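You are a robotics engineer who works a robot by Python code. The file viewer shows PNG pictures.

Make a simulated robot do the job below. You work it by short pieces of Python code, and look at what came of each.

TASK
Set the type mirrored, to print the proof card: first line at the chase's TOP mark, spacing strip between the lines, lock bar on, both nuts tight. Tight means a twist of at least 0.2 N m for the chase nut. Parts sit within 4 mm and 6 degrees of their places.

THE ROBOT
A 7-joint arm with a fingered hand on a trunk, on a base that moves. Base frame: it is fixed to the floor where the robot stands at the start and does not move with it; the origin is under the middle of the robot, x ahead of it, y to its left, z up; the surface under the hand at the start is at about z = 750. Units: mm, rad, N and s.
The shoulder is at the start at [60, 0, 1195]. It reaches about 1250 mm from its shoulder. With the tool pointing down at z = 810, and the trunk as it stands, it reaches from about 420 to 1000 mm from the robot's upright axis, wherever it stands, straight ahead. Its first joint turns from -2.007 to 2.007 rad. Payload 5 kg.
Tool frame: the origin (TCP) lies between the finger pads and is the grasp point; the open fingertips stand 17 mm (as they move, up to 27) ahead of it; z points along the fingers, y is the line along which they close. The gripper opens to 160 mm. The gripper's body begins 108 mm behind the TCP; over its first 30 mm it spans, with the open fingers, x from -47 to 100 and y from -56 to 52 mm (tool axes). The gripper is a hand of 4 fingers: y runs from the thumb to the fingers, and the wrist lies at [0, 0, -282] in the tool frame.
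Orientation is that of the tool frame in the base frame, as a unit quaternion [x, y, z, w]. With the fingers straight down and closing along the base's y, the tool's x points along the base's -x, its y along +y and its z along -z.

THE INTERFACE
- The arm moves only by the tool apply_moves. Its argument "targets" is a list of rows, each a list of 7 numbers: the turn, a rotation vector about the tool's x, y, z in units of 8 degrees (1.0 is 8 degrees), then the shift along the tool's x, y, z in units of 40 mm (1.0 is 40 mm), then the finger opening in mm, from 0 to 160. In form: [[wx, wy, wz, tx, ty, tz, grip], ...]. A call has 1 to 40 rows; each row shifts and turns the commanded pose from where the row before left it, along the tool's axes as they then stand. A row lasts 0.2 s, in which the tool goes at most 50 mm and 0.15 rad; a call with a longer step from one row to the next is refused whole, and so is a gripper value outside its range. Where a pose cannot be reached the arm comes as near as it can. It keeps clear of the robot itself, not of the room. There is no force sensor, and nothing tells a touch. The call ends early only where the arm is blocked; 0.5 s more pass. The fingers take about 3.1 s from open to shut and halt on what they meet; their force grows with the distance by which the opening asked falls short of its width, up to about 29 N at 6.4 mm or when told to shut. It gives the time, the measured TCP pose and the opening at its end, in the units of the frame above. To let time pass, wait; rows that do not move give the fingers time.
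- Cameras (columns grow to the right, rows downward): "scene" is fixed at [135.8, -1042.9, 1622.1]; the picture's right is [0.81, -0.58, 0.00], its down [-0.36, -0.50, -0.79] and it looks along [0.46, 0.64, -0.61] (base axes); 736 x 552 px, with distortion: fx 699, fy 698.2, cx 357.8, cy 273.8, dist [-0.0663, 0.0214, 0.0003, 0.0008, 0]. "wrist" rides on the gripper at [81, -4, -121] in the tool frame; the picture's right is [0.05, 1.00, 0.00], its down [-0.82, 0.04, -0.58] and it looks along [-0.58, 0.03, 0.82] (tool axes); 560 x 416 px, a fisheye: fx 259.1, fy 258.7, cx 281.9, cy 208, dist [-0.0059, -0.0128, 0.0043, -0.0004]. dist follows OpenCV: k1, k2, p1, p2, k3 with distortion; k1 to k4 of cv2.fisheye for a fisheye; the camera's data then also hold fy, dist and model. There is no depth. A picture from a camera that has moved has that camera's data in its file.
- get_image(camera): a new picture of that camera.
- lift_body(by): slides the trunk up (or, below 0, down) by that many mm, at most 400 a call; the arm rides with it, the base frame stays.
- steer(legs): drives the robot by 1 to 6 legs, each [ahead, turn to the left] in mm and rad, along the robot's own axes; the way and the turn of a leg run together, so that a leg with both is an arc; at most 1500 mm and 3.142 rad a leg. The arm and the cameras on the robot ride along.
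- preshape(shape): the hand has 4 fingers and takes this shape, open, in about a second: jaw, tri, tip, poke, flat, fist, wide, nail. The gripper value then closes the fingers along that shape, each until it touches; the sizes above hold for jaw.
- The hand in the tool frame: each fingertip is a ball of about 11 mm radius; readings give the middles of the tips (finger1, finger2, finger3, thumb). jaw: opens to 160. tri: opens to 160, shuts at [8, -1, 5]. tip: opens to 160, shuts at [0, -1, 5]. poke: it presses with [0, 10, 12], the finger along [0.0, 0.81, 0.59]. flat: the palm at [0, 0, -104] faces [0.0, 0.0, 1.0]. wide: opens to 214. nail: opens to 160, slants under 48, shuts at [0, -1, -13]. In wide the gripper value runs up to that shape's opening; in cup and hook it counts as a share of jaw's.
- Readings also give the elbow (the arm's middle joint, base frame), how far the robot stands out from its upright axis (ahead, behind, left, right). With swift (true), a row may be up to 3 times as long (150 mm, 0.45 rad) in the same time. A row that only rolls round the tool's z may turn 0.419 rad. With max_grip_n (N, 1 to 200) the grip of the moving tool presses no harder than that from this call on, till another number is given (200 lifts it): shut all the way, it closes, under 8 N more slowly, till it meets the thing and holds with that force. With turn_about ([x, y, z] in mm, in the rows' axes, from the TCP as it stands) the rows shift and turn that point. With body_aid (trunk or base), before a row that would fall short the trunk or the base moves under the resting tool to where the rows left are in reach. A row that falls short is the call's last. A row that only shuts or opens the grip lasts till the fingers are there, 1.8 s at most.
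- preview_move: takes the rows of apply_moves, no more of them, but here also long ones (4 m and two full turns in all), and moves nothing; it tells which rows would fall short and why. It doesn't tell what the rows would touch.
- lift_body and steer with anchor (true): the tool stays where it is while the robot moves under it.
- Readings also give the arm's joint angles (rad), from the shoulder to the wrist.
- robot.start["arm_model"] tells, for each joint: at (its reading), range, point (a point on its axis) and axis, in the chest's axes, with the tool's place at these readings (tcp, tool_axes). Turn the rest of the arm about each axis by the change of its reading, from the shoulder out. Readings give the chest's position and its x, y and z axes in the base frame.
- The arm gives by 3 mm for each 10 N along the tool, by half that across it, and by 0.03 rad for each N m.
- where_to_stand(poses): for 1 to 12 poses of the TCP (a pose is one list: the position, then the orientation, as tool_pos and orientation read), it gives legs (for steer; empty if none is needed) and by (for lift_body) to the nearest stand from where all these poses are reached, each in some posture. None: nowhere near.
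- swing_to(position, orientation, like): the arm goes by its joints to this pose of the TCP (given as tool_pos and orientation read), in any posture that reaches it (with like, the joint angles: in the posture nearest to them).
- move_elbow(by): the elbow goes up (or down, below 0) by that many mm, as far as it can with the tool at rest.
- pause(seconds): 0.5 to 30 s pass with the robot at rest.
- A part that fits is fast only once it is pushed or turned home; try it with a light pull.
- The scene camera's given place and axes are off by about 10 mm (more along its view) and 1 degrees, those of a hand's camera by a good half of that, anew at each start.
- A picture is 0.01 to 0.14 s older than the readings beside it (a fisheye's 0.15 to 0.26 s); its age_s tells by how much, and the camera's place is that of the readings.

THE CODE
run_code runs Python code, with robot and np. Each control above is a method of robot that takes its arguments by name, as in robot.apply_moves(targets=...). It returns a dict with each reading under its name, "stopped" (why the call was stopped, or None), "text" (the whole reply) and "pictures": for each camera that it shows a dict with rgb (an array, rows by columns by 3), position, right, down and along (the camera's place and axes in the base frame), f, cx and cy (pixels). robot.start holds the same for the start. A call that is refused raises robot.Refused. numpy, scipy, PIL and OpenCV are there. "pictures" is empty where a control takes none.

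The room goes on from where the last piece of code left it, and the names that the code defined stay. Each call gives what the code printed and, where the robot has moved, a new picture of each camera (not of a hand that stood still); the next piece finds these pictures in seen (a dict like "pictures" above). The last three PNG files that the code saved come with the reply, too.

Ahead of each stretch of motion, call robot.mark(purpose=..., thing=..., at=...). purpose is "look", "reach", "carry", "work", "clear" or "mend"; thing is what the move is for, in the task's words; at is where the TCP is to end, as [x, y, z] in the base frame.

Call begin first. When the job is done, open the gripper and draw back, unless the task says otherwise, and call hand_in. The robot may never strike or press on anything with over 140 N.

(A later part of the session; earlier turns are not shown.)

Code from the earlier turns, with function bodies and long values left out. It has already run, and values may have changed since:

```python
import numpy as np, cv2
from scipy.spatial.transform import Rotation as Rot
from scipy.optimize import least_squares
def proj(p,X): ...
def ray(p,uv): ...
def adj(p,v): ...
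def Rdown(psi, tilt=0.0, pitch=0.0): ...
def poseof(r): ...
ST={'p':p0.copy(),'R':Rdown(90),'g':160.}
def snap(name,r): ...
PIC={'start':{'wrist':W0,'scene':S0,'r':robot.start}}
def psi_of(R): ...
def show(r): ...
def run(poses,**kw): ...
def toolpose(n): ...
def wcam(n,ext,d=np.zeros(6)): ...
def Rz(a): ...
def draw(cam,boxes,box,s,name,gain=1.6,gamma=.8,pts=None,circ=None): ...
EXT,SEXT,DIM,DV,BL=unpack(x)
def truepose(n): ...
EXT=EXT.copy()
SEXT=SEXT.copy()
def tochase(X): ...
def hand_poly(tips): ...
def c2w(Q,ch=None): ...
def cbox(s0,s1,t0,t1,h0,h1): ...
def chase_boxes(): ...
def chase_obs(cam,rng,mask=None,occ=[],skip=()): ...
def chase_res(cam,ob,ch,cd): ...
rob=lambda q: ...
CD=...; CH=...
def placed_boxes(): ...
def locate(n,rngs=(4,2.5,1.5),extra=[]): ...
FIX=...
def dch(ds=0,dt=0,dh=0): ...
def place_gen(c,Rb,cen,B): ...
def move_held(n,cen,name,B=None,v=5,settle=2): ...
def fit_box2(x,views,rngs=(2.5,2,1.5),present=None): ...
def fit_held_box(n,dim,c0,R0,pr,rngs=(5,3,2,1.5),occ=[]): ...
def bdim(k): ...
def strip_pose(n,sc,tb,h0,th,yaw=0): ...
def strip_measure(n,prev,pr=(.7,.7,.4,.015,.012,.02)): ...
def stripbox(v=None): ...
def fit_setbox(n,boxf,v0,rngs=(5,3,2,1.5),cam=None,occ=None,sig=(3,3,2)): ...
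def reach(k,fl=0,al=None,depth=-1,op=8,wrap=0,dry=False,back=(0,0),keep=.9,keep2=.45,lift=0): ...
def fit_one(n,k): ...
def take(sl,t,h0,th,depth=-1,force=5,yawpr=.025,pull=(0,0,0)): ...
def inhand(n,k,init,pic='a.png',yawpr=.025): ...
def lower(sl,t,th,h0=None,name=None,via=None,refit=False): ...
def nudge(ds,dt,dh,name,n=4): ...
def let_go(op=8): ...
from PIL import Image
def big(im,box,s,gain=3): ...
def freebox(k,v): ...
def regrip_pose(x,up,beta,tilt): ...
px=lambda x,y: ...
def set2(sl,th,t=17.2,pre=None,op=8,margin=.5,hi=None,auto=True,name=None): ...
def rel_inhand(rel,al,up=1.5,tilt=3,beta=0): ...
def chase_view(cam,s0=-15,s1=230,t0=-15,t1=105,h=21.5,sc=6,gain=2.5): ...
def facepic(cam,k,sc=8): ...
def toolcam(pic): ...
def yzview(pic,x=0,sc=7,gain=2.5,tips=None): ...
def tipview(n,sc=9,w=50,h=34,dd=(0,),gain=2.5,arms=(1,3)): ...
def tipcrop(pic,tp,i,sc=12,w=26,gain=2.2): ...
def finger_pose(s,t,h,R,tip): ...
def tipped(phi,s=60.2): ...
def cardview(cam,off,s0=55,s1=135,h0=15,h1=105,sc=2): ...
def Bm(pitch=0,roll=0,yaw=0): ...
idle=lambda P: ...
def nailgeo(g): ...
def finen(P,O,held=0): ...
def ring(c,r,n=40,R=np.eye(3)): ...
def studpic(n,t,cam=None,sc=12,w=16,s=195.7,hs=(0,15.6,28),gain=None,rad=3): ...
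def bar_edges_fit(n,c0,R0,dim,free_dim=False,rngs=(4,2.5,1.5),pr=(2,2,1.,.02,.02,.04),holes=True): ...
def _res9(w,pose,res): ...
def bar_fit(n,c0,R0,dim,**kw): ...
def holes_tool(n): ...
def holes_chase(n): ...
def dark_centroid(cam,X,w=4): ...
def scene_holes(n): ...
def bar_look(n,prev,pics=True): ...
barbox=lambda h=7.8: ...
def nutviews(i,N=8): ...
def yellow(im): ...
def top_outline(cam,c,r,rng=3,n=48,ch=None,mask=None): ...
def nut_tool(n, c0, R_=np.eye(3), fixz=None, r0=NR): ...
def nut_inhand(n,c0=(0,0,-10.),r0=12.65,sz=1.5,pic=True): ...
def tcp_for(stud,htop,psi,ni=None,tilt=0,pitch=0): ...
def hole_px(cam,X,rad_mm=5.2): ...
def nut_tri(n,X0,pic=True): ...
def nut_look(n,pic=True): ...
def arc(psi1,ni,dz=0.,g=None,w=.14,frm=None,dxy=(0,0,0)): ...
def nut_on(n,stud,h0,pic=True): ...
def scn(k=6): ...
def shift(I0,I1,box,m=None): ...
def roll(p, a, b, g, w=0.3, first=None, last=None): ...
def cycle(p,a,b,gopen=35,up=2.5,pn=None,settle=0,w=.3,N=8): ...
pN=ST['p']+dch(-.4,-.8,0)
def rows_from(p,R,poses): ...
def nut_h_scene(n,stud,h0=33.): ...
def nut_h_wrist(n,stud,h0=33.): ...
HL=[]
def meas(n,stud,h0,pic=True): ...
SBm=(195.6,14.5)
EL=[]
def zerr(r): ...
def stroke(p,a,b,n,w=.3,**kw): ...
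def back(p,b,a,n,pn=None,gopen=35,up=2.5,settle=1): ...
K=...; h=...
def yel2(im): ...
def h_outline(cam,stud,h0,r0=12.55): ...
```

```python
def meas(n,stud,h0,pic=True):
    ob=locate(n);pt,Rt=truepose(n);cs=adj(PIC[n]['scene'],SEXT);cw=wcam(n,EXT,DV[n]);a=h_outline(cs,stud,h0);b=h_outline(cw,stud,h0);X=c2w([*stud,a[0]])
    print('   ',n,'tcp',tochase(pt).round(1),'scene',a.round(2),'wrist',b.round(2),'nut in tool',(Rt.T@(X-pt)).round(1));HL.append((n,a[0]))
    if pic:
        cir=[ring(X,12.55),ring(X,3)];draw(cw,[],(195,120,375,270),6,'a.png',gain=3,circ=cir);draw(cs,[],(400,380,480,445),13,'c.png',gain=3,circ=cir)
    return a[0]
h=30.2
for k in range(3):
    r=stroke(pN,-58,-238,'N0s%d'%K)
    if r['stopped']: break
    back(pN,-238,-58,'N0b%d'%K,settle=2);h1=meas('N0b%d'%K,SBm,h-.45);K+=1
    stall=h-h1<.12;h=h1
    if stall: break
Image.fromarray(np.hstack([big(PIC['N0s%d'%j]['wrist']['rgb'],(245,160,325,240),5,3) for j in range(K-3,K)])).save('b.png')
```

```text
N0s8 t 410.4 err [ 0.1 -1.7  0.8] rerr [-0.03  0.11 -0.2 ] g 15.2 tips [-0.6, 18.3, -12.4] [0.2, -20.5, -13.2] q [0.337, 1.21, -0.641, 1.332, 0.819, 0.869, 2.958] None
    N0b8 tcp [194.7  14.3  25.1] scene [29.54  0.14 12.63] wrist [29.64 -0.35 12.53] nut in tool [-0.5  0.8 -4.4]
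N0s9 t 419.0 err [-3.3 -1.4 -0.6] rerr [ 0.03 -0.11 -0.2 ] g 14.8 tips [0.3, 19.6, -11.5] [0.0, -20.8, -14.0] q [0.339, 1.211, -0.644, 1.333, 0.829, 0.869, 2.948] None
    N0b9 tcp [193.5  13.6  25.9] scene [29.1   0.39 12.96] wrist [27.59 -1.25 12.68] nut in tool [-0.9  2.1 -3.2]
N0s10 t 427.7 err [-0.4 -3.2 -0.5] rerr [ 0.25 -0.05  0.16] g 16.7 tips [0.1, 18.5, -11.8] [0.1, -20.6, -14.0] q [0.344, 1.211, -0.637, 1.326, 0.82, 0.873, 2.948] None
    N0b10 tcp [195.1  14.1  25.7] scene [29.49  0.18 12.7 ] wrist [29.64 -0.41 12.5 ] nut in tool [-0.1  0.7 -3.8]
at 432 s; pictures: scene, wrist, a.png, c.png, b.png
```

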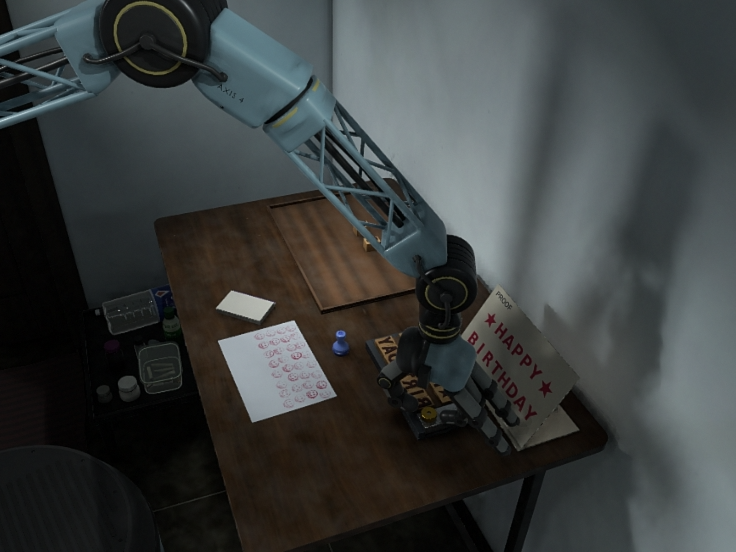

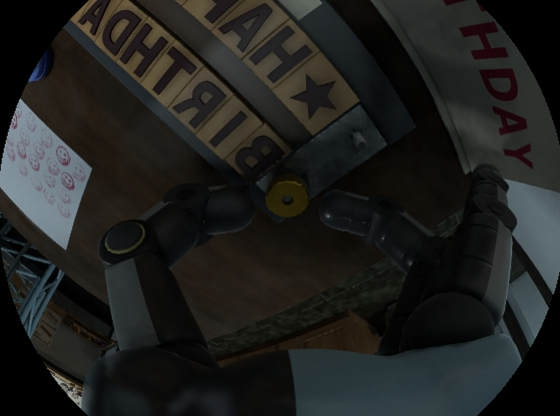

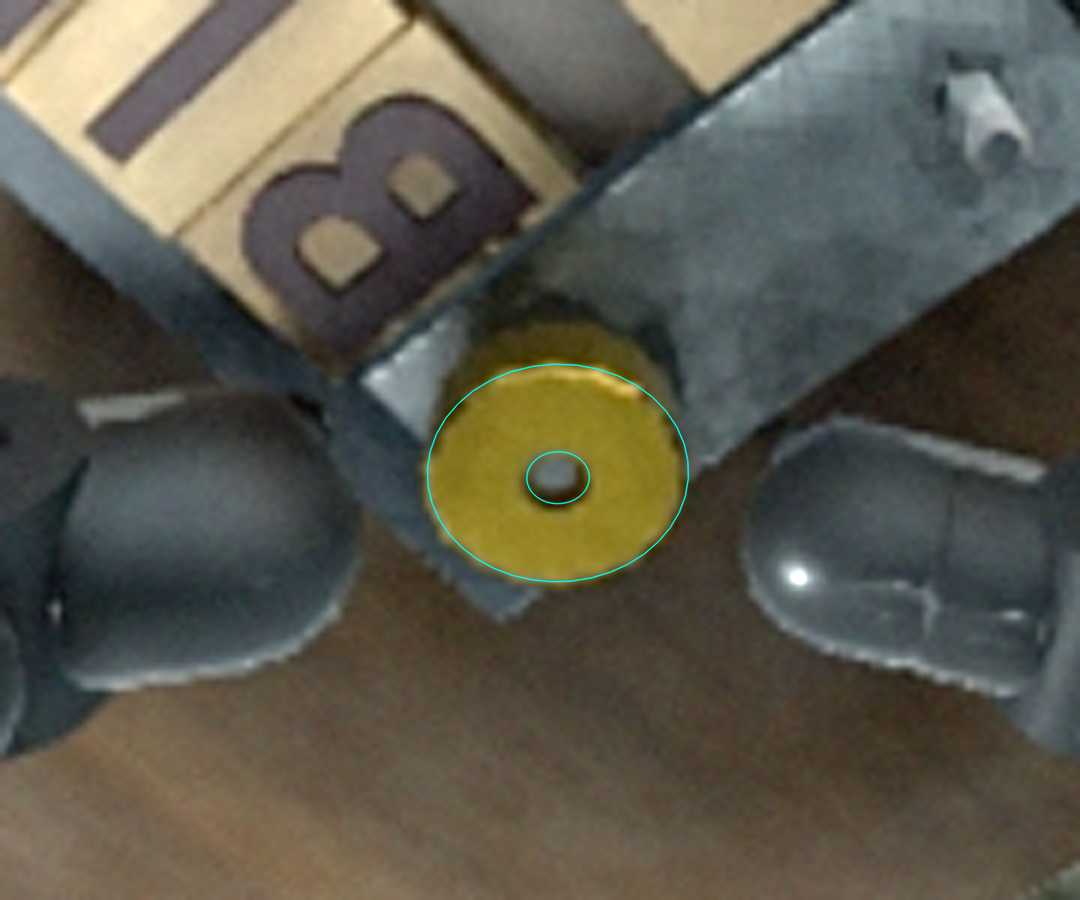

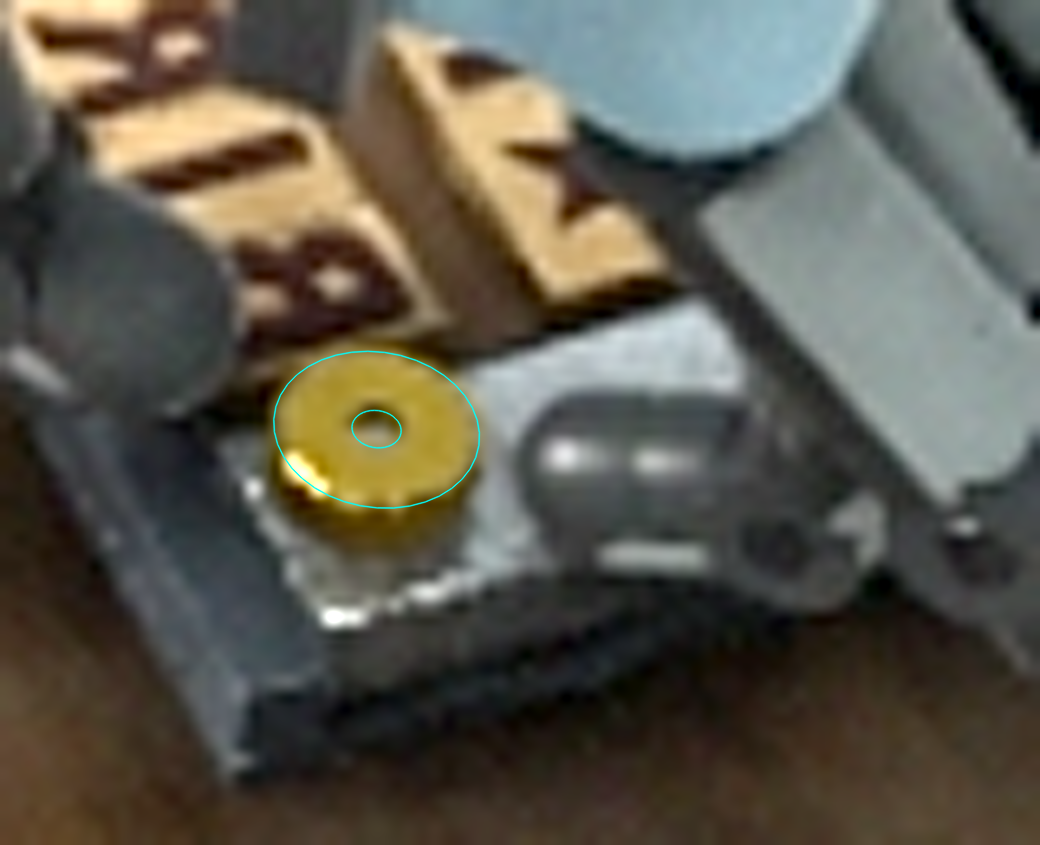

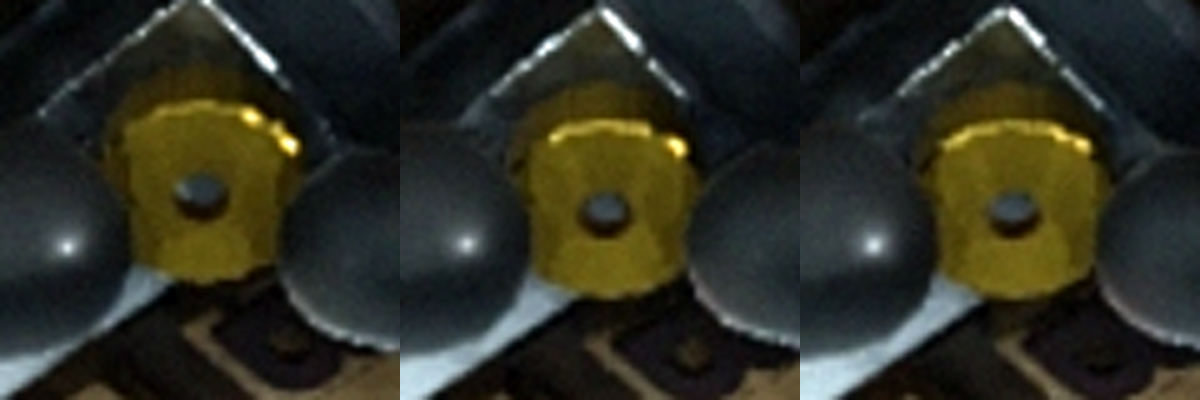

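```python
def locate_free(n,ps=3.,pr=.02):
    DV[n]=np.zeros(6);m=hand_poly(PIC[n]['r']['fingertips'])
    for rng in(4,2.5,1.5):
        cam=wcam(n,EXT,DV[n]);ob=chase_obs(cam,rng,m,placed_boxes(),skip=(9,11))
        oo=least_squares(lambda d:np.r_[rob(chase_res(wcam(n,EXT,d),ob,CH,CD)/.5)*.6,d[:3]/ps,d[3:]/pr],DV[n],x_scale='jac');DV[n]=oo.x
    return ob
for j in range(5,11):
    n='N0s%d'%j;r=PIC[n]['r'];ob=locate(n);a=psi_of(truepose(n)[1]);tp=tochase(truepose(n)[0]);ob=locate_free(n,1.5,.01)
    print(n,'read',round(psi_of(poseof(r)[1]),2),'cam',round(psi_of(toolpose(n)[1]),2),'img',round(a,2),round(psi_of(truepose(n)[1]),2),tp.round(1),len(ob[2]),PIC[n]['wrist'].get('age_s'),r['fingertips'])
print(PIC[n]['wrist']['right'],r['orientation'])
Image.fromarray(np.hstack([big(PIC['N0s%d'%j]['wrist']['rgb'],(0,0,560,416),1,3) for j in(8,10)])).save('a.png')
```

```text
N0s5 read 121.58 cam 121.61 img 121.67 122.19 [195.3  12.1  27.6] 70 0.185 [[29.8, 97.6, 2.8], [0.2, 18.0, -12.0], [-29.8, 95.1, 4.6], [-0.9, -20.8, -14.4]]
N0s6 read 121.8 cam 121.89 img 121.91 121.87 [196.5  12.6  28. ] 72 0.19 [[29.9, 95.5, 5.1], [-0.1, 18.7, -11.9], [-30.3, 100.4, 3.1], [0.3, -20.3, -13.9]]
N0s7 read 121.69 cam 121.94 img 122.01 122.49 [194.1  12.3  26.5] 69 0.178 [[29.8, 95.8, 3.6], [0.0, 16.7, -11.5], [-30.2, 98.4, 2.5], [0.3, -20.7, -14.1]]
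N0s8 read 121.8 cam 121.95 img 122.0 122.55 [194.2  12.7  27. ] 70 0.2 [[30.0, 95.6, 4.2], [-0.6, 18.3, -12.4], [-29.5, 94.3, 3.7], [0.2, -20.5, -13.2]]
N0s9 read 121.8 cam 121.82 img 121.86 122.31 [196.4  11.3  26.8] 67 0.205 [[29.5, 94.5, 5.4], [0.3, 19.6, -11.5], [-29.7, 102.2, 1.3], [0.0, -20.8, -14.0]]
N0s10 read 122.16 cam 122.24 img 122.23 122.25 [196.8  12.   27.1] 69 0.176 [[29.9, 95.1, 4.6], [0.1, 18.5, -11.8], [-30.7, 98.3, 3.5], [0.1, -20.6, -14.0]]
[-0.5749  0.8182  0.0015] [-0.277, 0.961, 0.002, 0.001]
at 432 s; pictures: a.png
```

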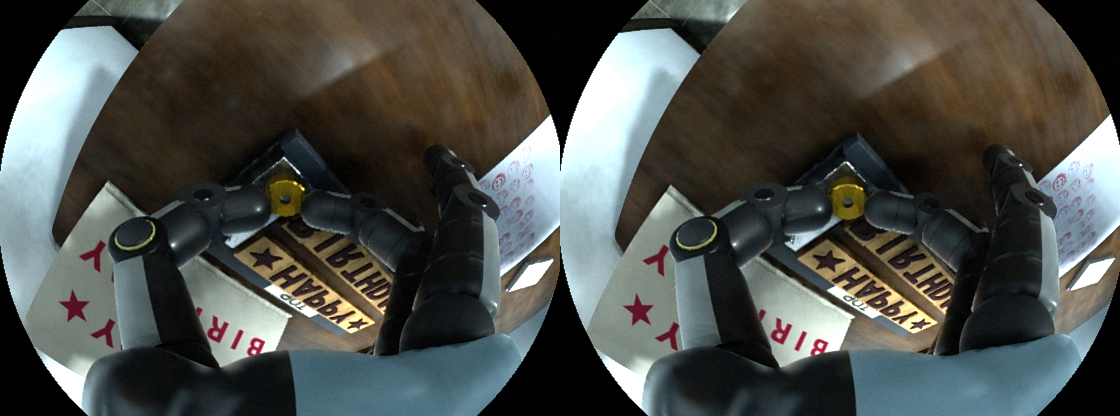

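```python
def OB(second=False):
    O={'type':cbox(0,178.3,0.5,80,0,21),'relief':cbox(0,176.5,2,78.5,0,23.3),'bar':cbox(179.9,211.6,1.5,79.1,0,15.6),'card':FIX['card']}
    O.update(dict(zip(('bot','left','top','floor'),chase_boxes())))
    if second:
        for k,a in enumerate((0,30,60)): O['nut%d'%k]=(c2w([195.6,14.4,23]),Rz(a),np.array([24.6,6.6,14.]))
        for k,a in enumerate((90,120,150)): O['nutb%d'%k]=(c2w([195.6,14.4,23]),Rz(a),np.array([24.6,6.6,14.]))
    else: O['stud']=cbox(192.7,198.7,63.3,69.3,0,28.2)
    O['table']=cbox(-100,500,-300,300,-20,-5.7)
    return O
for hh in(19.5,21,22.5,24):
    print('h',hh)
    for ps in(-140,-150,-160,-170,-180,-194,-205,-215,-225,-235):
        c=finen([(c2w([195.6,14.4,hh]),Rdown(ps),g) for g in(21,31)],OB());print('  ',ps,dict(list(c.items())[:3]))
```

```text
h 19.5
   -140 {'T:relief': -4.9, 'T:type': -2.6, 'T:bar': 0.8}
   -150 {'T:relief': -3.1, 'T:type': -2.6, 'T:bar': 0.8}
   -160 {'T:relief': -3.0, 'T:type': -1.5, 'T:bar': 0.8}
   -170 {'T:relief': -0.4, 'T:type': -0.2, 'T:bar': 0.8}
   -180 {'T:bar': 0.8, 'T:stud': 1.2, 'F:bar': 1.7}
   -194 {'T:stud': -1.7, 'T:bar': 0.8, 'F:bar': 2.8}
   -205 {'T:stud': -0.1, 'T:bar': 0.8, 'F:bar': 1.9}
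   -215 {'T:bar': 0.8, 'F:bar': 1.2, 'F:type': 4.5}
   -225 {'T:bar': 0.8, 'F:bar': 1.1, 'F:type': 2.0}
   -235 {'F:relief': -0.7, 'F:type': -0.6, 'T:bar': 0.8}
h 21
   -140 {'T:relief': -3.4, 'T:type': -2.3, 'T:bar': 2.3}
   -150 {'T:relief': -2.8, 'T:type': -1.1, 'T:bar': 2.3}
   -160 {'T:relief': -1.5, 'T:type': -1.1, 'T:bar': 2.3}
   -170 {'T:relief': 0.8, 'T:type': 1.0, 'T:bar': 2.3}
   -180 {'T:stud': 2.3, 'T:bar': 2.3, 'F:bar': 3.0}
   -194 {'T:stud': -0.3, 'T:bar': 2.3, 'F:bar': 3.8}
   -205 {'T:stud': 1.2, 'T:bar': 2.3, 'F:bar': 3.1}
   -215 {'T:bar': 2.3, 'F:bar': 2.6, 'F:type': 5.5}
   -225 {'T:bar': 2.3, 'F:bar': 2.6, 'F:type': 2.6}
   -235 {'F:type': -0.6, 'F:relief': 0.5, 'T:bar': 2.3}
h 22.5
   -140 {'T:relief': -1.9, 'T:type': -1.6, 'T:bar': 3.8}
   -150 {'T:relief': -1.9, 'T:type': -0.5, 'T:bar': 3.8}
   -160 {'T:relief': 0.0, 'T:type': 0.4, 'T:bar': 3.8}
   -170 {'T:relief': 1.7, 'T:type': 2.4, 'T:bar': 3.8}
   -180 {'T:stud': 3.5, 'T:bar': 3.8, 'F:bar': 4.4}
   -194 {'T:stud': 1.2, 'T:bar': 3.8, 'F:bar': 5.0}
   -205 {'T:stud': 2.5, 'T:bar': 3.8, 'F:bar': 4.5}
   -215 {'T:bar': 3.8, 'F:bar': 4.1, 'F:type': 6.3}
   -225 {'F:type': 2.6, 'T:bar': 3.8, 'F:relief': 4.0}
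   -235 {'F:type': -0.6, 'F:relief': 1.4, 'T:bar': 3.8}
h 24
   -140 {'T:relief': -0.5, 'T:type': -0.1, 'T:bar': 5.3}
   -150 {'T:relief': -0.4, 'T:type': 0.1, 'T:bar': 5.3}
   -160 {'T:relief': 0.4, 'T:type': 1.9, 'T:bar': 5.3}
   -170 {'T:relief': 2.6, 'T:type': 3.3, 'T:bar': 5.3}
   -180 {'T:stud': 4.8, 'T:bar': 5.3, 'F:bar': 5.8}
   -194 {'T:stud': 2.6, 'T:bar': 5.3, 'F:bar': 6.3}
   -205 {'T:stud': 3.8, 'T:bar': 5.3, 'F:bar': 5.9}
   -215 {'T:bar': 5.3, 'F:bar': 5.6, 'F:type': 6.4}
   -225 {'F:type': 2.8, 'F:relief': 4.9, 'T:bar': 5.3}
   -235 {'F:type': 0.3, 'F:relief': 1.4, 'T:bar': 5.3}
at 432 s; pictures: none, as the robot has not moved
```

```python
pT=pN+[0,0,-.3]
P=[(pT,Rdown(-58),35),(pT,Rdown(-58),0),(pT,Rdown(-58),0)]
r=run(P,max_grip_n=22);show(r);snap('T0a',r)
r=run(roll(pT,-58,-103,0,.11)+[(pT,Rdown(-103),0)]*2);ST['ang']=np.array([-103.,0,0]);show(r);snap('T0b',r)
for n in('N0b10','T0a','T0b'):
    locate(n);print(n,round(psi_of(toolpose(n)[1]),2),round(psi_of(truepose(n)[1]),2),tochase(truepose(n)[0]).round(1))
Image.fromarray(np.hstack([big(PIC[n]['wrist']['rgb'],(225,140,345,260),5,3) for n in('T0a','T0b')])).save('a.png')
Image.fromarray(np.hstack([big(PIC[n]['scene']['rgb'],(400,380,480,445),8,3) for n in('T0a','T0b')])).save('c.png')
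```

```text
t 434.2 pos [ 667.3 -518.5  779.1] err [-0.1 -1.6 -2.3] rerr [ 0.11  0.03 -0.2 ] psi -58.2 g 17.2 stop None 
 tips [[29.8, 115.2, -7.7], [0.0, 18.8, -12.3], [-29.7, 118.4, -9.2], [0.1, -20.8, -14.0]] q [0.717, 1.1, 0.016, 1.326, -0.021, 0.714, 0.319]
t 436.5 pos [ 667.3 -518.6  781.1] err [-0.1 -1.7 -0.3] rerr [ 0.21 -0.14  0.71] psi -102.3 g 14.7 stop None 
 tips [[30.2, 95.9, 4.1], [0.5, 18.1, -12.1], [-30.0, 94.9, 4.1], [0.1, -20.8, -14.0]] q [0.614, 1.107, -0.159, 1.33, 0.222, 0.723, 0.934]
N0b10 -57.82 -57.81 [195.1  14.1  25.7]
T0a -57.96 -58.04 [195.6  14.3  25.9]
T0b -102.34 -102.32 [196.2  14.6  26.3]
at 437 s; pictures: scene, wrist, a.png, c.png
```

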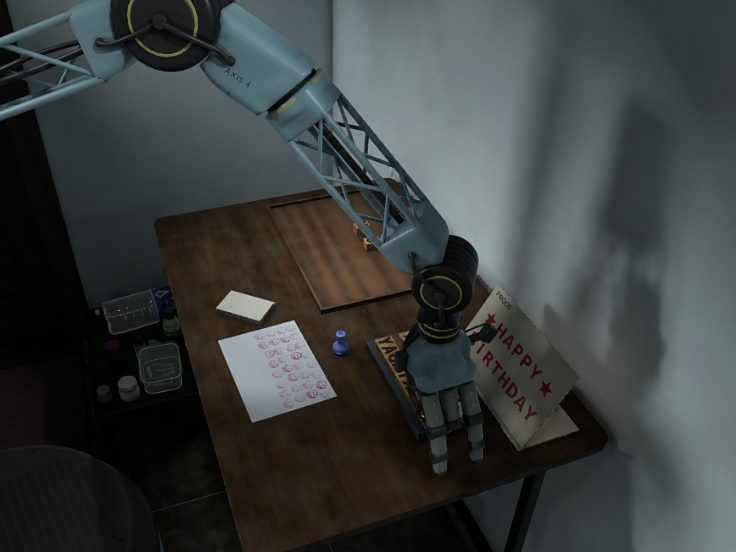

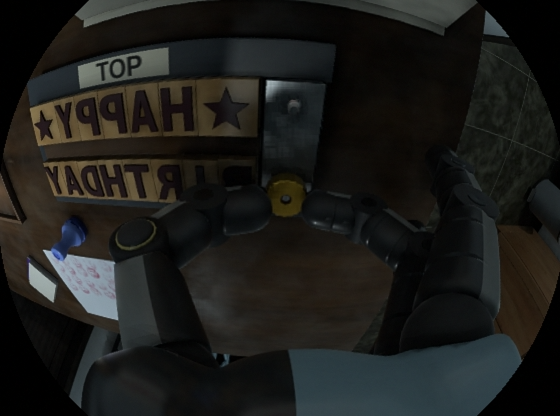

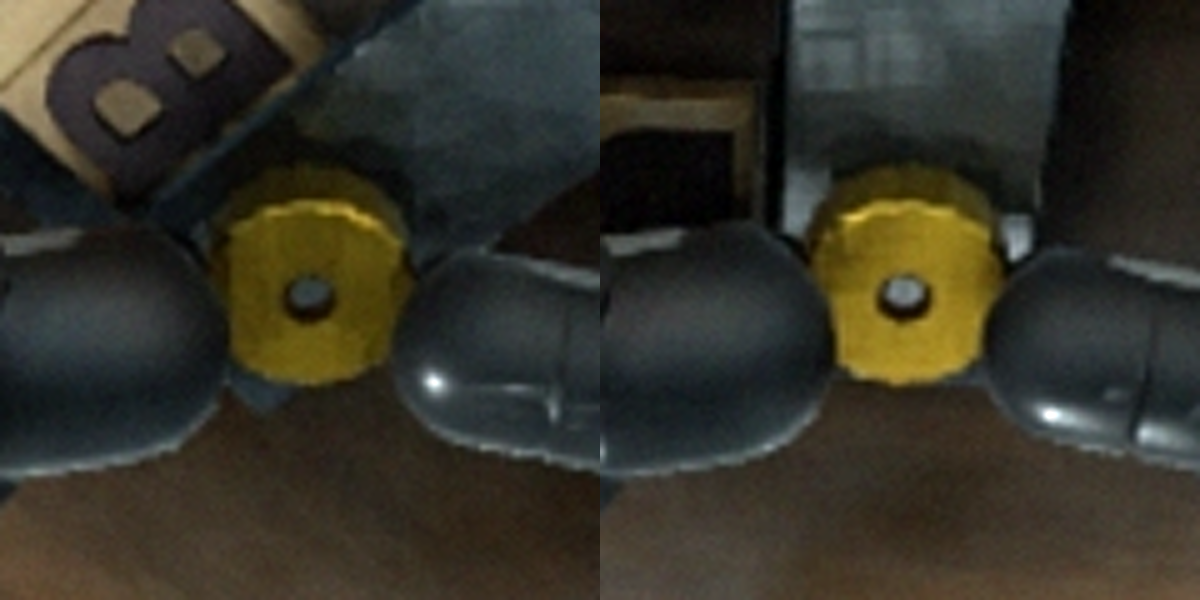

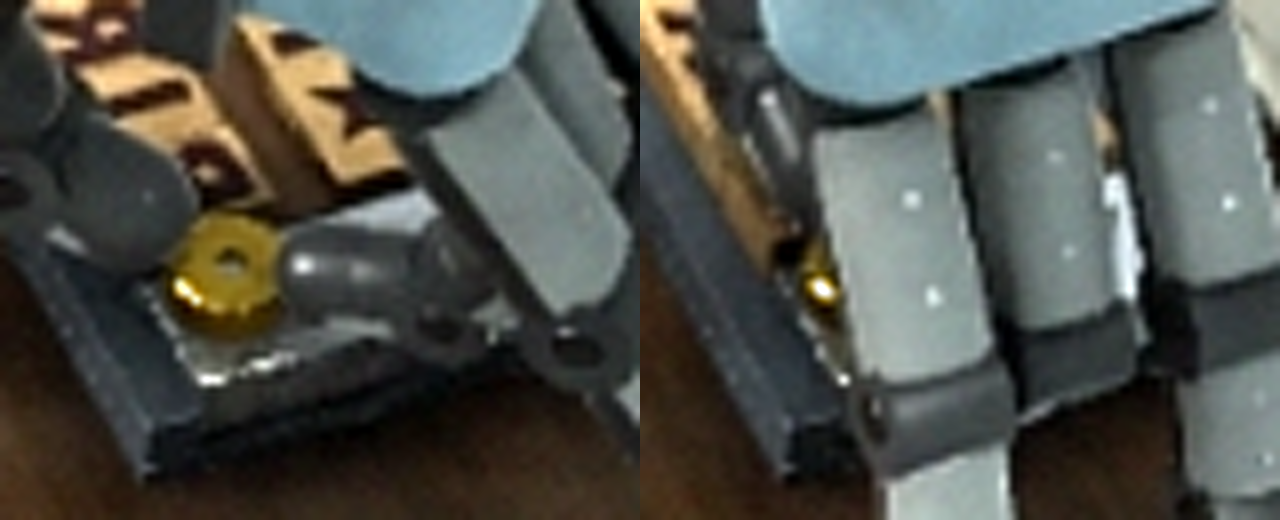

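```python
robot.mark(purpose='clear',thing='first chase nut',at=ST['p'].round(0).tolist())
r=run([(pT,Rdown(-103),31)]*3);show(r);snap('T0c',r)
def relrot(n0,n1,show_=False):
    # rotation of the wrist camera between two close pictures, from tracked points on the table/chase plane
    c0=wcam(n0,EXT,DV[n0]);pre=lambda im:np.clip(255*(im.astype(float).mean(2)/110)**.6,0,255).astype(np.uint8)
    a,b=pre(PIC[n0]['wrist']['rgb']),pre(PIC[n1]['wrist']['rgb']);m=np.zeros(a.shape,np.uint8);cv2.circle(m,(282,208),255,255,-1);m[345:]=0;m[170:,85:520]=0;m[135:,420:520]=0
    p0=cv2.goodFeaturesToTrack(a,300,.02,5,mask=m);p1,st,er=cv2.calcOpticalFlowPyrLK(a,b,p0,None,winSize=(13,13),maxLevel=2);ok=st[:,0]==1;p0,p1=p0[ok,0],p1[ok,0]
    d=ray(c0,p0);C=np.array(c0['position']);X=np.array([C+v*min((772-C[2])/v[2] if v[2]<-.05 else 1500,1500) for v in d])
    ok=(abs(tochase(X)[:,1]-45)<70)&(tochase(X)[:,0]<220)&(tochase(X)[:,0]>-10);X,p1=X[ok],p1[ok]
    oo=least_squares(lambda e:np.r_[rob((proj(wcam(n0,EXT,DV[n0]+e),X)-p1).ravel()/.15),e[:3]/1.5,e[3:]/.02],np.zeros(6),x_scale='jac')
    return oo.x[:3].round(2),np.degrees(oo.x[3:]).round(3),len(X)
locate('T0c')
for n in('T0b','T0c'): print(n,round(psi_of(toolpose(n)[1]),2),round(psi_of(truepose(n)[1]),2),tochase(truepose(n)[0]).round(1))
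print(relrot('T0b','T0c'))
Image.fromarray(np.vstack([big(PIC[n]['wrist']['rgb'],(10,20,410,250),3,2.5) for n in('T0b','T0c')])).save('a.png')
```

```text
t 438.6 pos [ 666.7 -519.5  779.5] err [-0.7 -2.6 -1.9] rerr [ 0.09 -0.24  0.26] psi -102.7 g 31.7 stop None 
 tips [[29.5, 121.2, -11.6], [0.0, 25.7, -12.0], [-29.7, 124.5, -14.8], [0.3, -28.7, -13.2]] q [0.614, 1.107, -0.159, 1.33, 0.223, 0.721, 0.939]
T0b -102.34 -102.32 [196.2  14.6  26.3]
T0c -102.56 -102.57 [196.4  14.9  25.2]
(array([ 0.13, -0.28, -1.15]), array([-0.089, -0.052, -0.294]), 168)
at 439 s; pictures: scene, wrist, a.png
```

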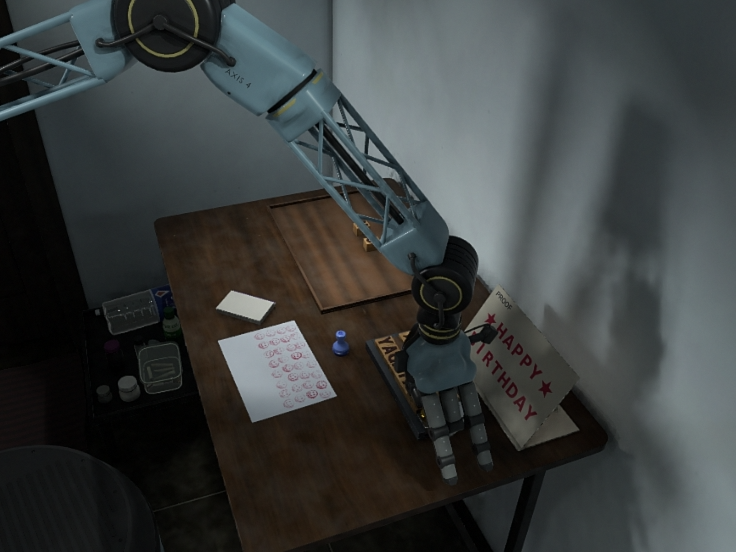

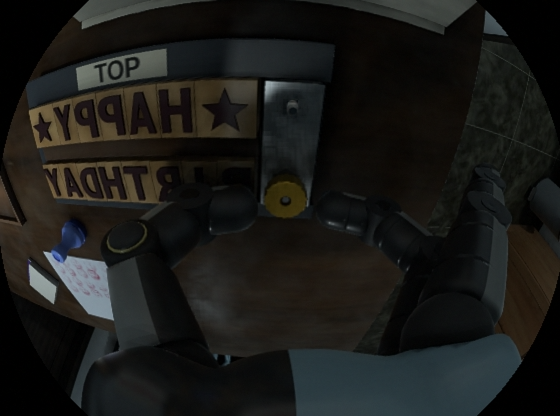

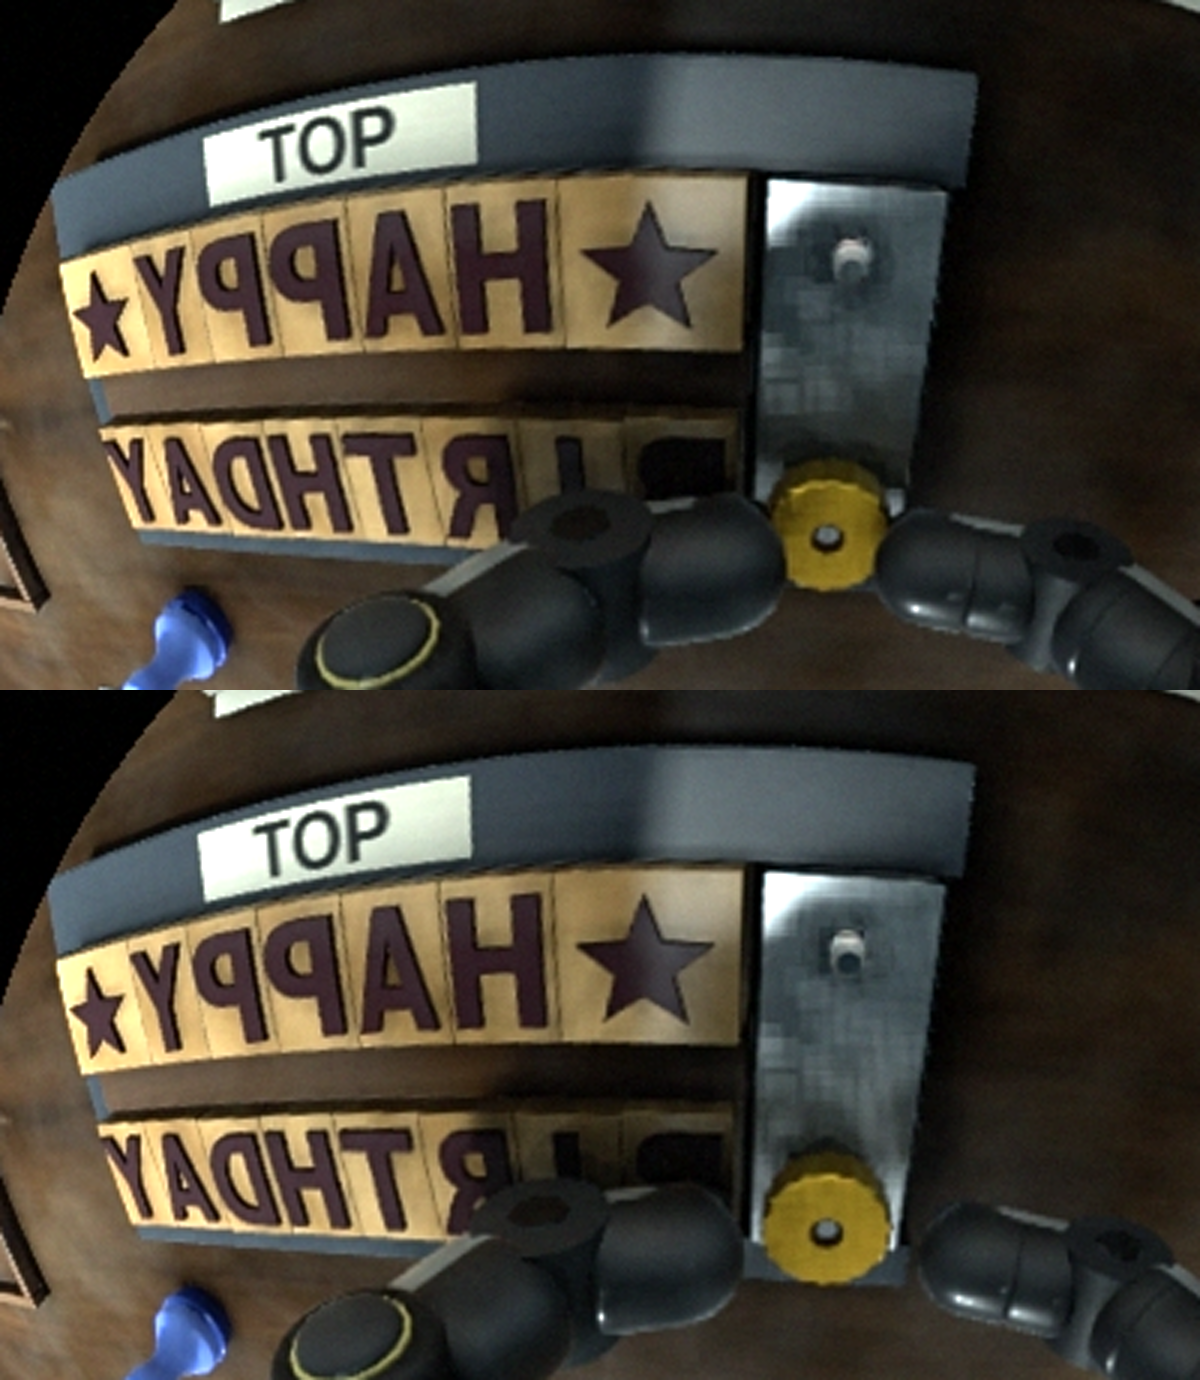

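```python
robot.mark(purpose='work',thing='first chase nut',at=(pT+[0,0,-4]).round(0).tolist())
pU=pT+dch(-.5,.5,0)
P=roll(pT+[0,0,2.5],-103,-176,31,.3,last=pU+[0,0,1])
P+=[(pU+[0,0,-2],Rdown(-176),31),(pU+[0,0,-3.8],Rdown(-176),31)];P+=[P[-1]]*2
off=truepose('T0c')[0]-pT;print(finen([(p+off,R,g) for p,R,g in P],OB()))
r=run(P);ST['ang']=np.array([-176.,0,0]);show(r);snap('T0d',r)
meas('T0d',SBm,29.4)
```

```text
{'T:relief': 1.4, 'T:bar': 2.8, 'T:type': 3.6, 'T:stud': 4.1, 'F:bar': 5.3}
t 440.8 pos [ 668.7 -519.1  776.1] err [ 0.7 -2.5 -1.5] rerr [ 0.08 -0.08 -0.11] psi -176.1 g 31.7 stop None 
 tips [[30.0, 123.3, -13.6], [0.0, 25.7, -12.0], [-29.7, 124.5, -14.8], [0.3, -28.7, -13.2]] q [0.449, 1.159, -0.44, 1.323, 0.586, 0.787, 1.998]
    T0d tcp [194.8  15.3  21.7] scene [29.08  0.06 12.6 ] wrist [31.22 -0.44 12.4 ] nut in tool [ 0.5  1.  -7.4]
at 441 s; pictures: scene, wrist, a.png, c.png
```

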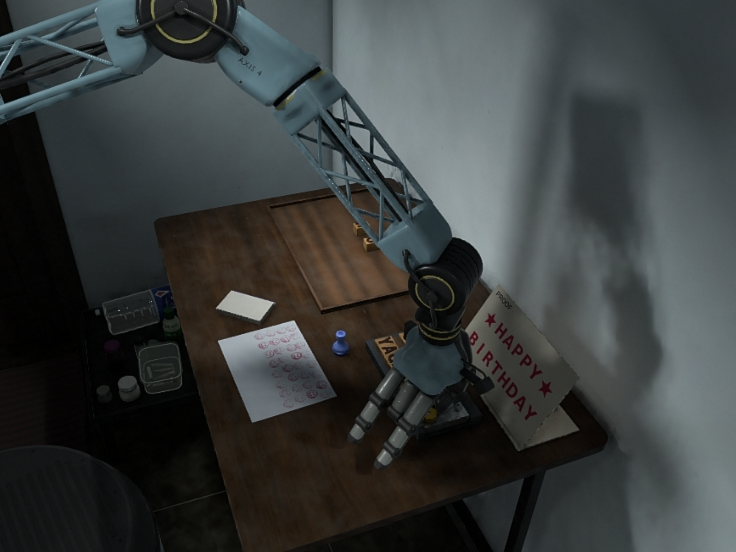

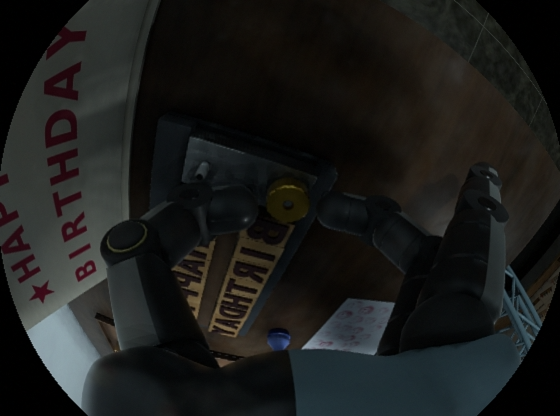

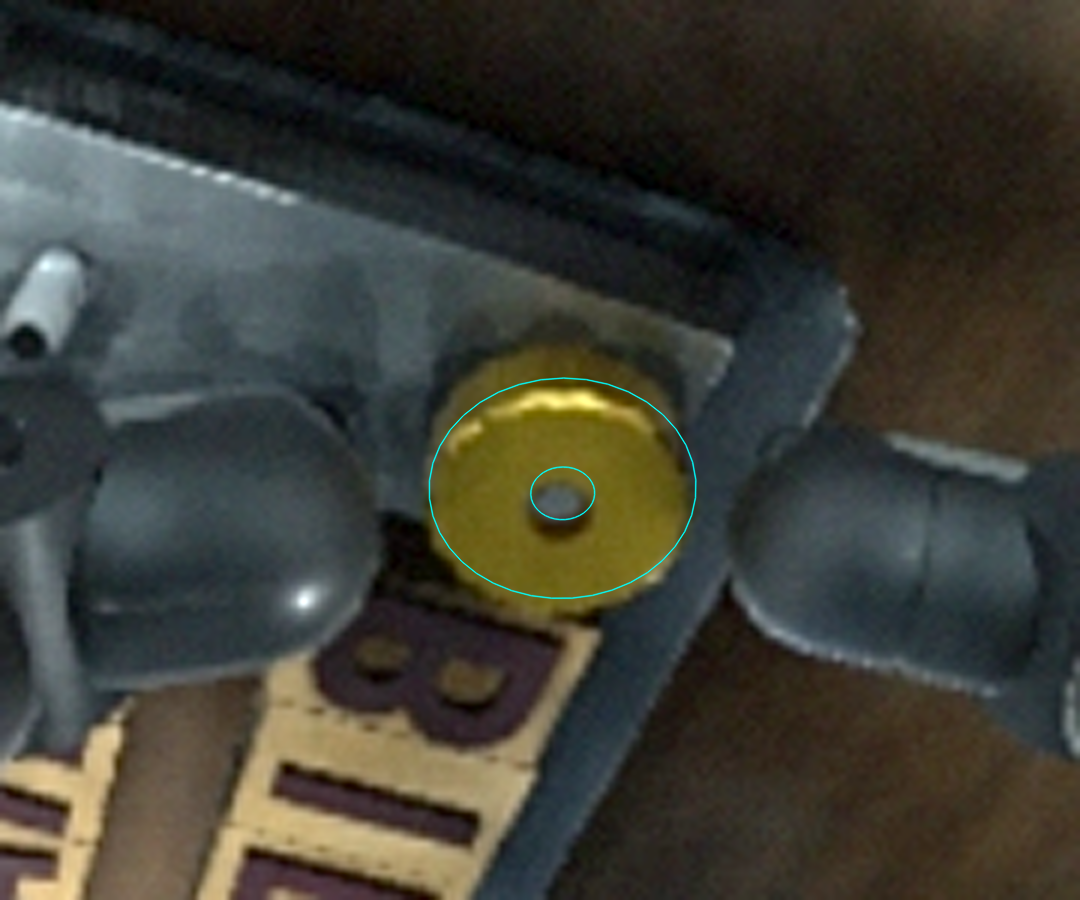

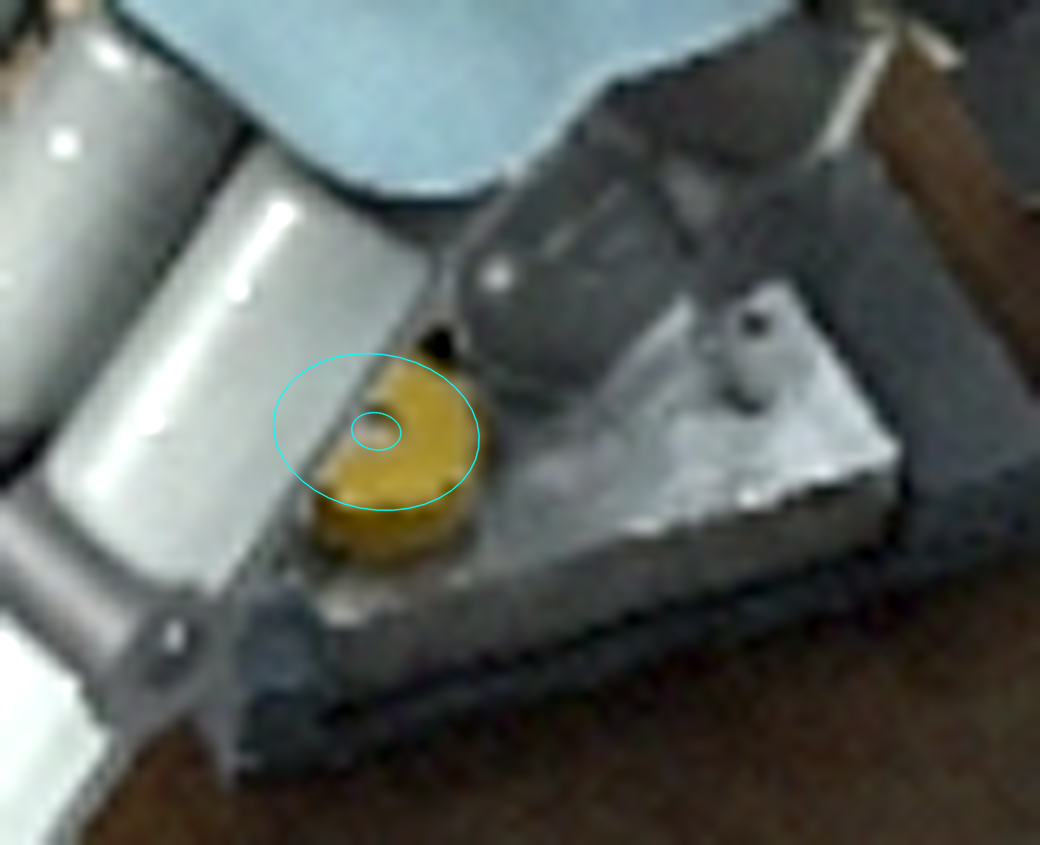

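```python
R=Rdown(-176);pV=ST['p']+R@np.array([-.4,1.2,0])+[0,0,-.4]
r=run([(pV,R,31),(pV,R,0)]+[(pV,R,0)]*4,max_grip_n=200);show(r);snap('T0e',r)
r=run(roll(pV,-176,-221,0,.11)+[(pV,Rdown(-221),0)]);ST['ang']=np.array([-221.,0,0]);show(r);snap('T0f',r)
for n in('T0d','T0e','T0f'):
    locate(n);print(n,round(psi_of(toolpose(n)[1]),2),round(psi_of(truepose(n)[1]),2),tochase(truepose(n)[0]).round(1))
Image.fromarray(np.hstack([big(PIC[n]['wrist']['rgb'],(225,140,345,260),5,3) for n in('T0e','T0f')])).save('a.png')
Image.fromarray(np.hstack([big(PIC[n]['scene']['rgb'],(400,380,480,445),8,3) for n in('T0e','T0f')])).save('c.png')
```

```text
t 443.2 pos [ 667.3 -517.7  777.2] err [ 0.6 -1.4 -0. ] rerr [ 0.16  0.01 -0.19] psi -176.2 g 15.7 stop None 
 tips [[30.5, 103.0, 1.3], [-0.8, 17.7, -12.0], [-29.9, 95.9, 3.9], [-0.4, -21.6, -13.9]] q [0.447, 1.155, -0.44, 1.33, 0.586, 0.784, 1.998]
t 445.4 pos [ 667.5 -516.6  777.2] err [ 0.8 -0.3 -0. ] rerr [-0.16 -0.2   0.44] psi 139.4 g 14.3 stop None 
 tips [[29.7, 96.5, 4.3], [-0.8, 17.7, -12.0], [-29.2, 95.8, 4.6], [0.6, -21.2, -14.3]] q [0.363, 1.197, -0.592, 1.333, 0.771, 0.838, 2.672]
T0d -175.91 -175.9 [194.8  15.3  21.7]
T0e -175.92 -175.89 [194.4  13.7  22.1]
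T0f 139.56 139.82 [195.5  12.8  22.3]
at 445 s; pictures: scene, wrist, a.png, c.png
```

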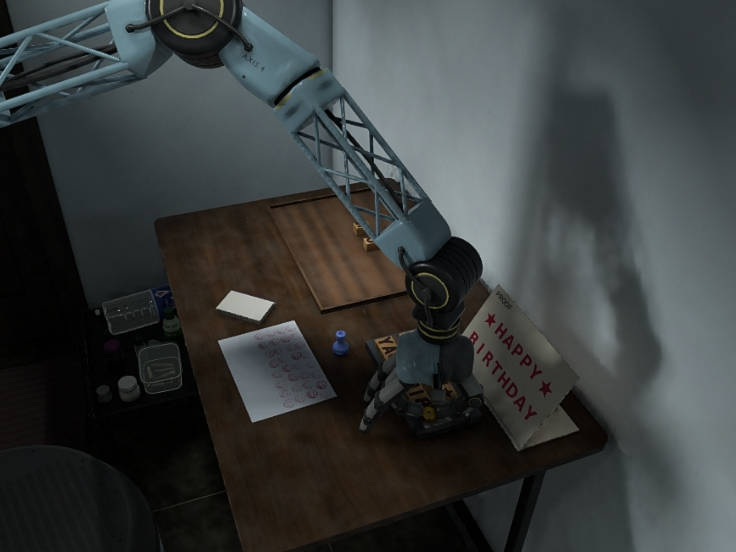

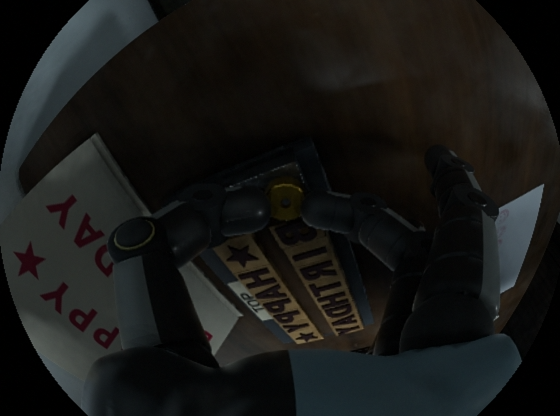

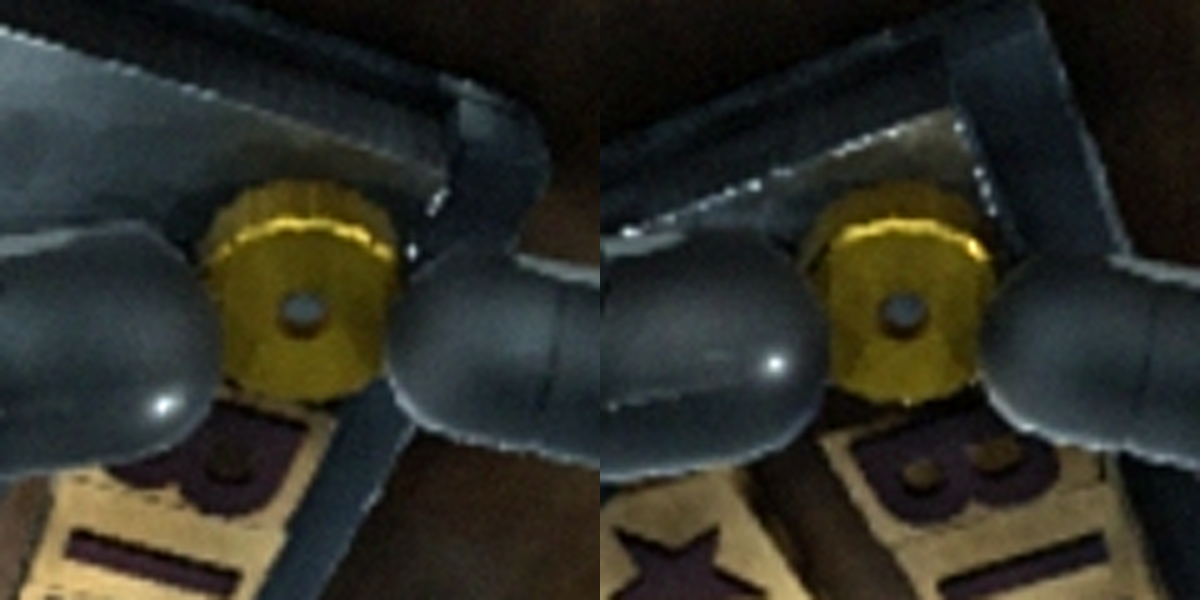

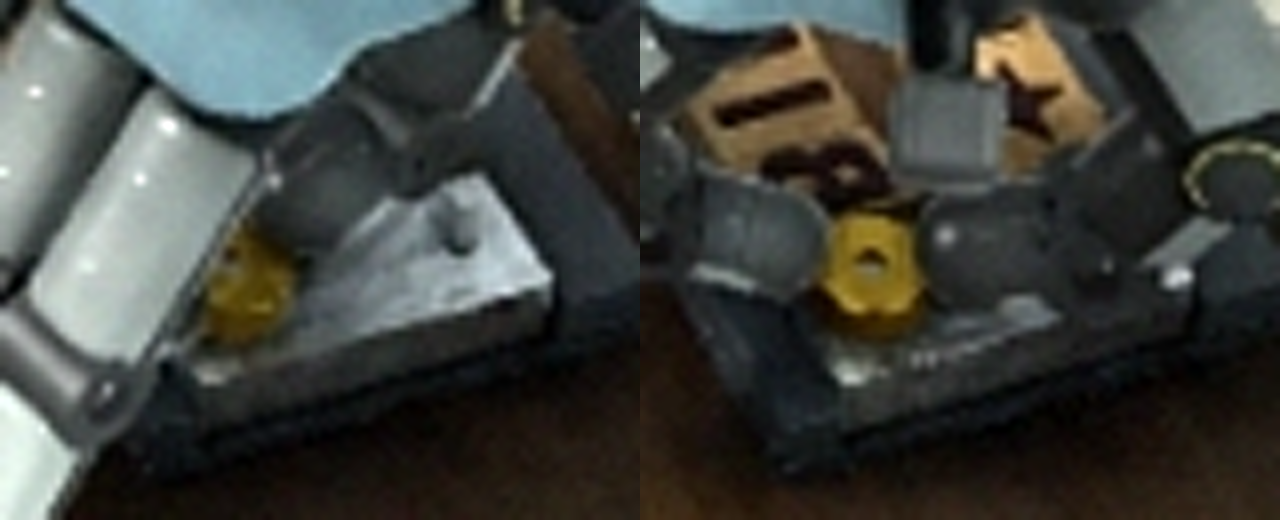

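```python
r=run([(pV,Rdown(-221),29)]*4);show(r);snap('T0g',r);locate('T0g')
for n in('T0f','T0g'): print(n,round(psi_of(toolpose(n)[1]),2),round(psi_of(truepose(n)[1]),2),tochase(truepose(n)[0]).round(1))
def relrot(n0,n1,im0=None,im1=None):
    c0=wcam(n0,EXT,DV[n0]);pre=lambda im:np.clip(255*(im.astype(float).mean(2)/110)**.6,0,255).astype(np.uint8)
    a,b=pre(PIC[n0]['wrist']['rgb'] if im0 is None else im0),pre(PIC[n1]['wrist']['rgb'] if im1 is None else im1);m=np.zeros(a.shape,np.uint8);cv2.circle(m,(282,208),262,255,-1);m[342:]=0
    for poly in([(75,350),(92,225),(165,175),(270,175),(270,238),(225,255),(185,290),(215,350)],[(298,182),(385,182),(420,140),(505,135),(525,260),(520,350),(360,350),(385,285),(345,240),(298,238)]): cv2.fillPoly(m,[np.array(poly)],0)
    cv2.circle(m,(286,203),30,0,-1)
    p0=cv2.goodFeaturesToTrack(a,400,.02,5,mask=m);p1,st,er=cv2.calcOpticalFlowPyrLK(a,b,p0,None,winSize=(11,11),maxLevel=2);ok=st[:,0]==1;p0,p1=p0[ok,0],p1[ok,0]
    d=ray(c0,p0);C=np.array(c0['position']);X=[]
    for v in d:
        x=C+v*((776-C[2])/v[2]) if v[2]<-.1 else None
        if x is not None:
            q=tochase(x)
            if not(-5<q[0]<216 and -8<q[1]<100):
                x=C+v*((749.5-C[2])/v[2]);q=tochase(x)
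                if q[1]>122:
                    cc,Rc_,dm=FIX['card'];nn=Rc_[:,2];x=C+v*((cc-C)@nn/(v@nn));q=tochase(x)
                    if not(40<q[0]<295 and -6<q[2]<130): x=None
                elif q[0]>340 or q[1]<-330: x=None
        X.append(x if x is not None else np.full(3,np.nan))
    X=np.array(X);ok=~np.isnan(X[:,0]);X,p1=X[ok],p1[ok]
    oo=least_squares(lambda e:np.r_[rob((proj(wcam(n0,EXT,DV[n0]+e),X)-p1).ravel()/.12),e[:3]/1.5,e[3:]/.02],np.zeros(6),x_scale='jac')
    return oo.x[:3].round(2),np.degrees(oo.x[3:]).round(3),len(X),np.median(np.abs(oo.fun)).round(2)
print(relrot('T0f','T0g'),relrot('T0b','T0c'))
Image.fromarray(np.hstack([big(PIC[n]['wrist']['rgb'],(245,160,325,240),7,4) for n in('T0d','T0g')])).save('a.png')
```

```text
t 447.3 pos [ 664.9 -518.1  776.6] err [-1.8 -1.8 -0.6] rerr [ 0.05 -0.1  -0.07] psi 138.9 g 29.3 stop None 
 tips [[30.0, 125.3, -15.0], [-0.1, 24.4, -12.0], [-30.3, 122.3, -12.0], [0.2, -26.9, -14.4]] q [0.365, 1.201, -0.592, 1.332, 0.773, 0.84, 2.681]
T0f 139.56 139.82 [195.5  12.8  22.3]
T0g 138.99 138.98 [195.6  13.5  21.1]
(array([-0.95, -1.  , -2.  ]), array([-0.024,  0.134, -1.558]), 192, np.float64(0.93)) (array([ 0.13, -0.27, -1.08]), array([-0.092, -0.031, -0.299]), 231, np.float64(0.65))
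at 447 s; pictures: scene, wrist, a.png
```

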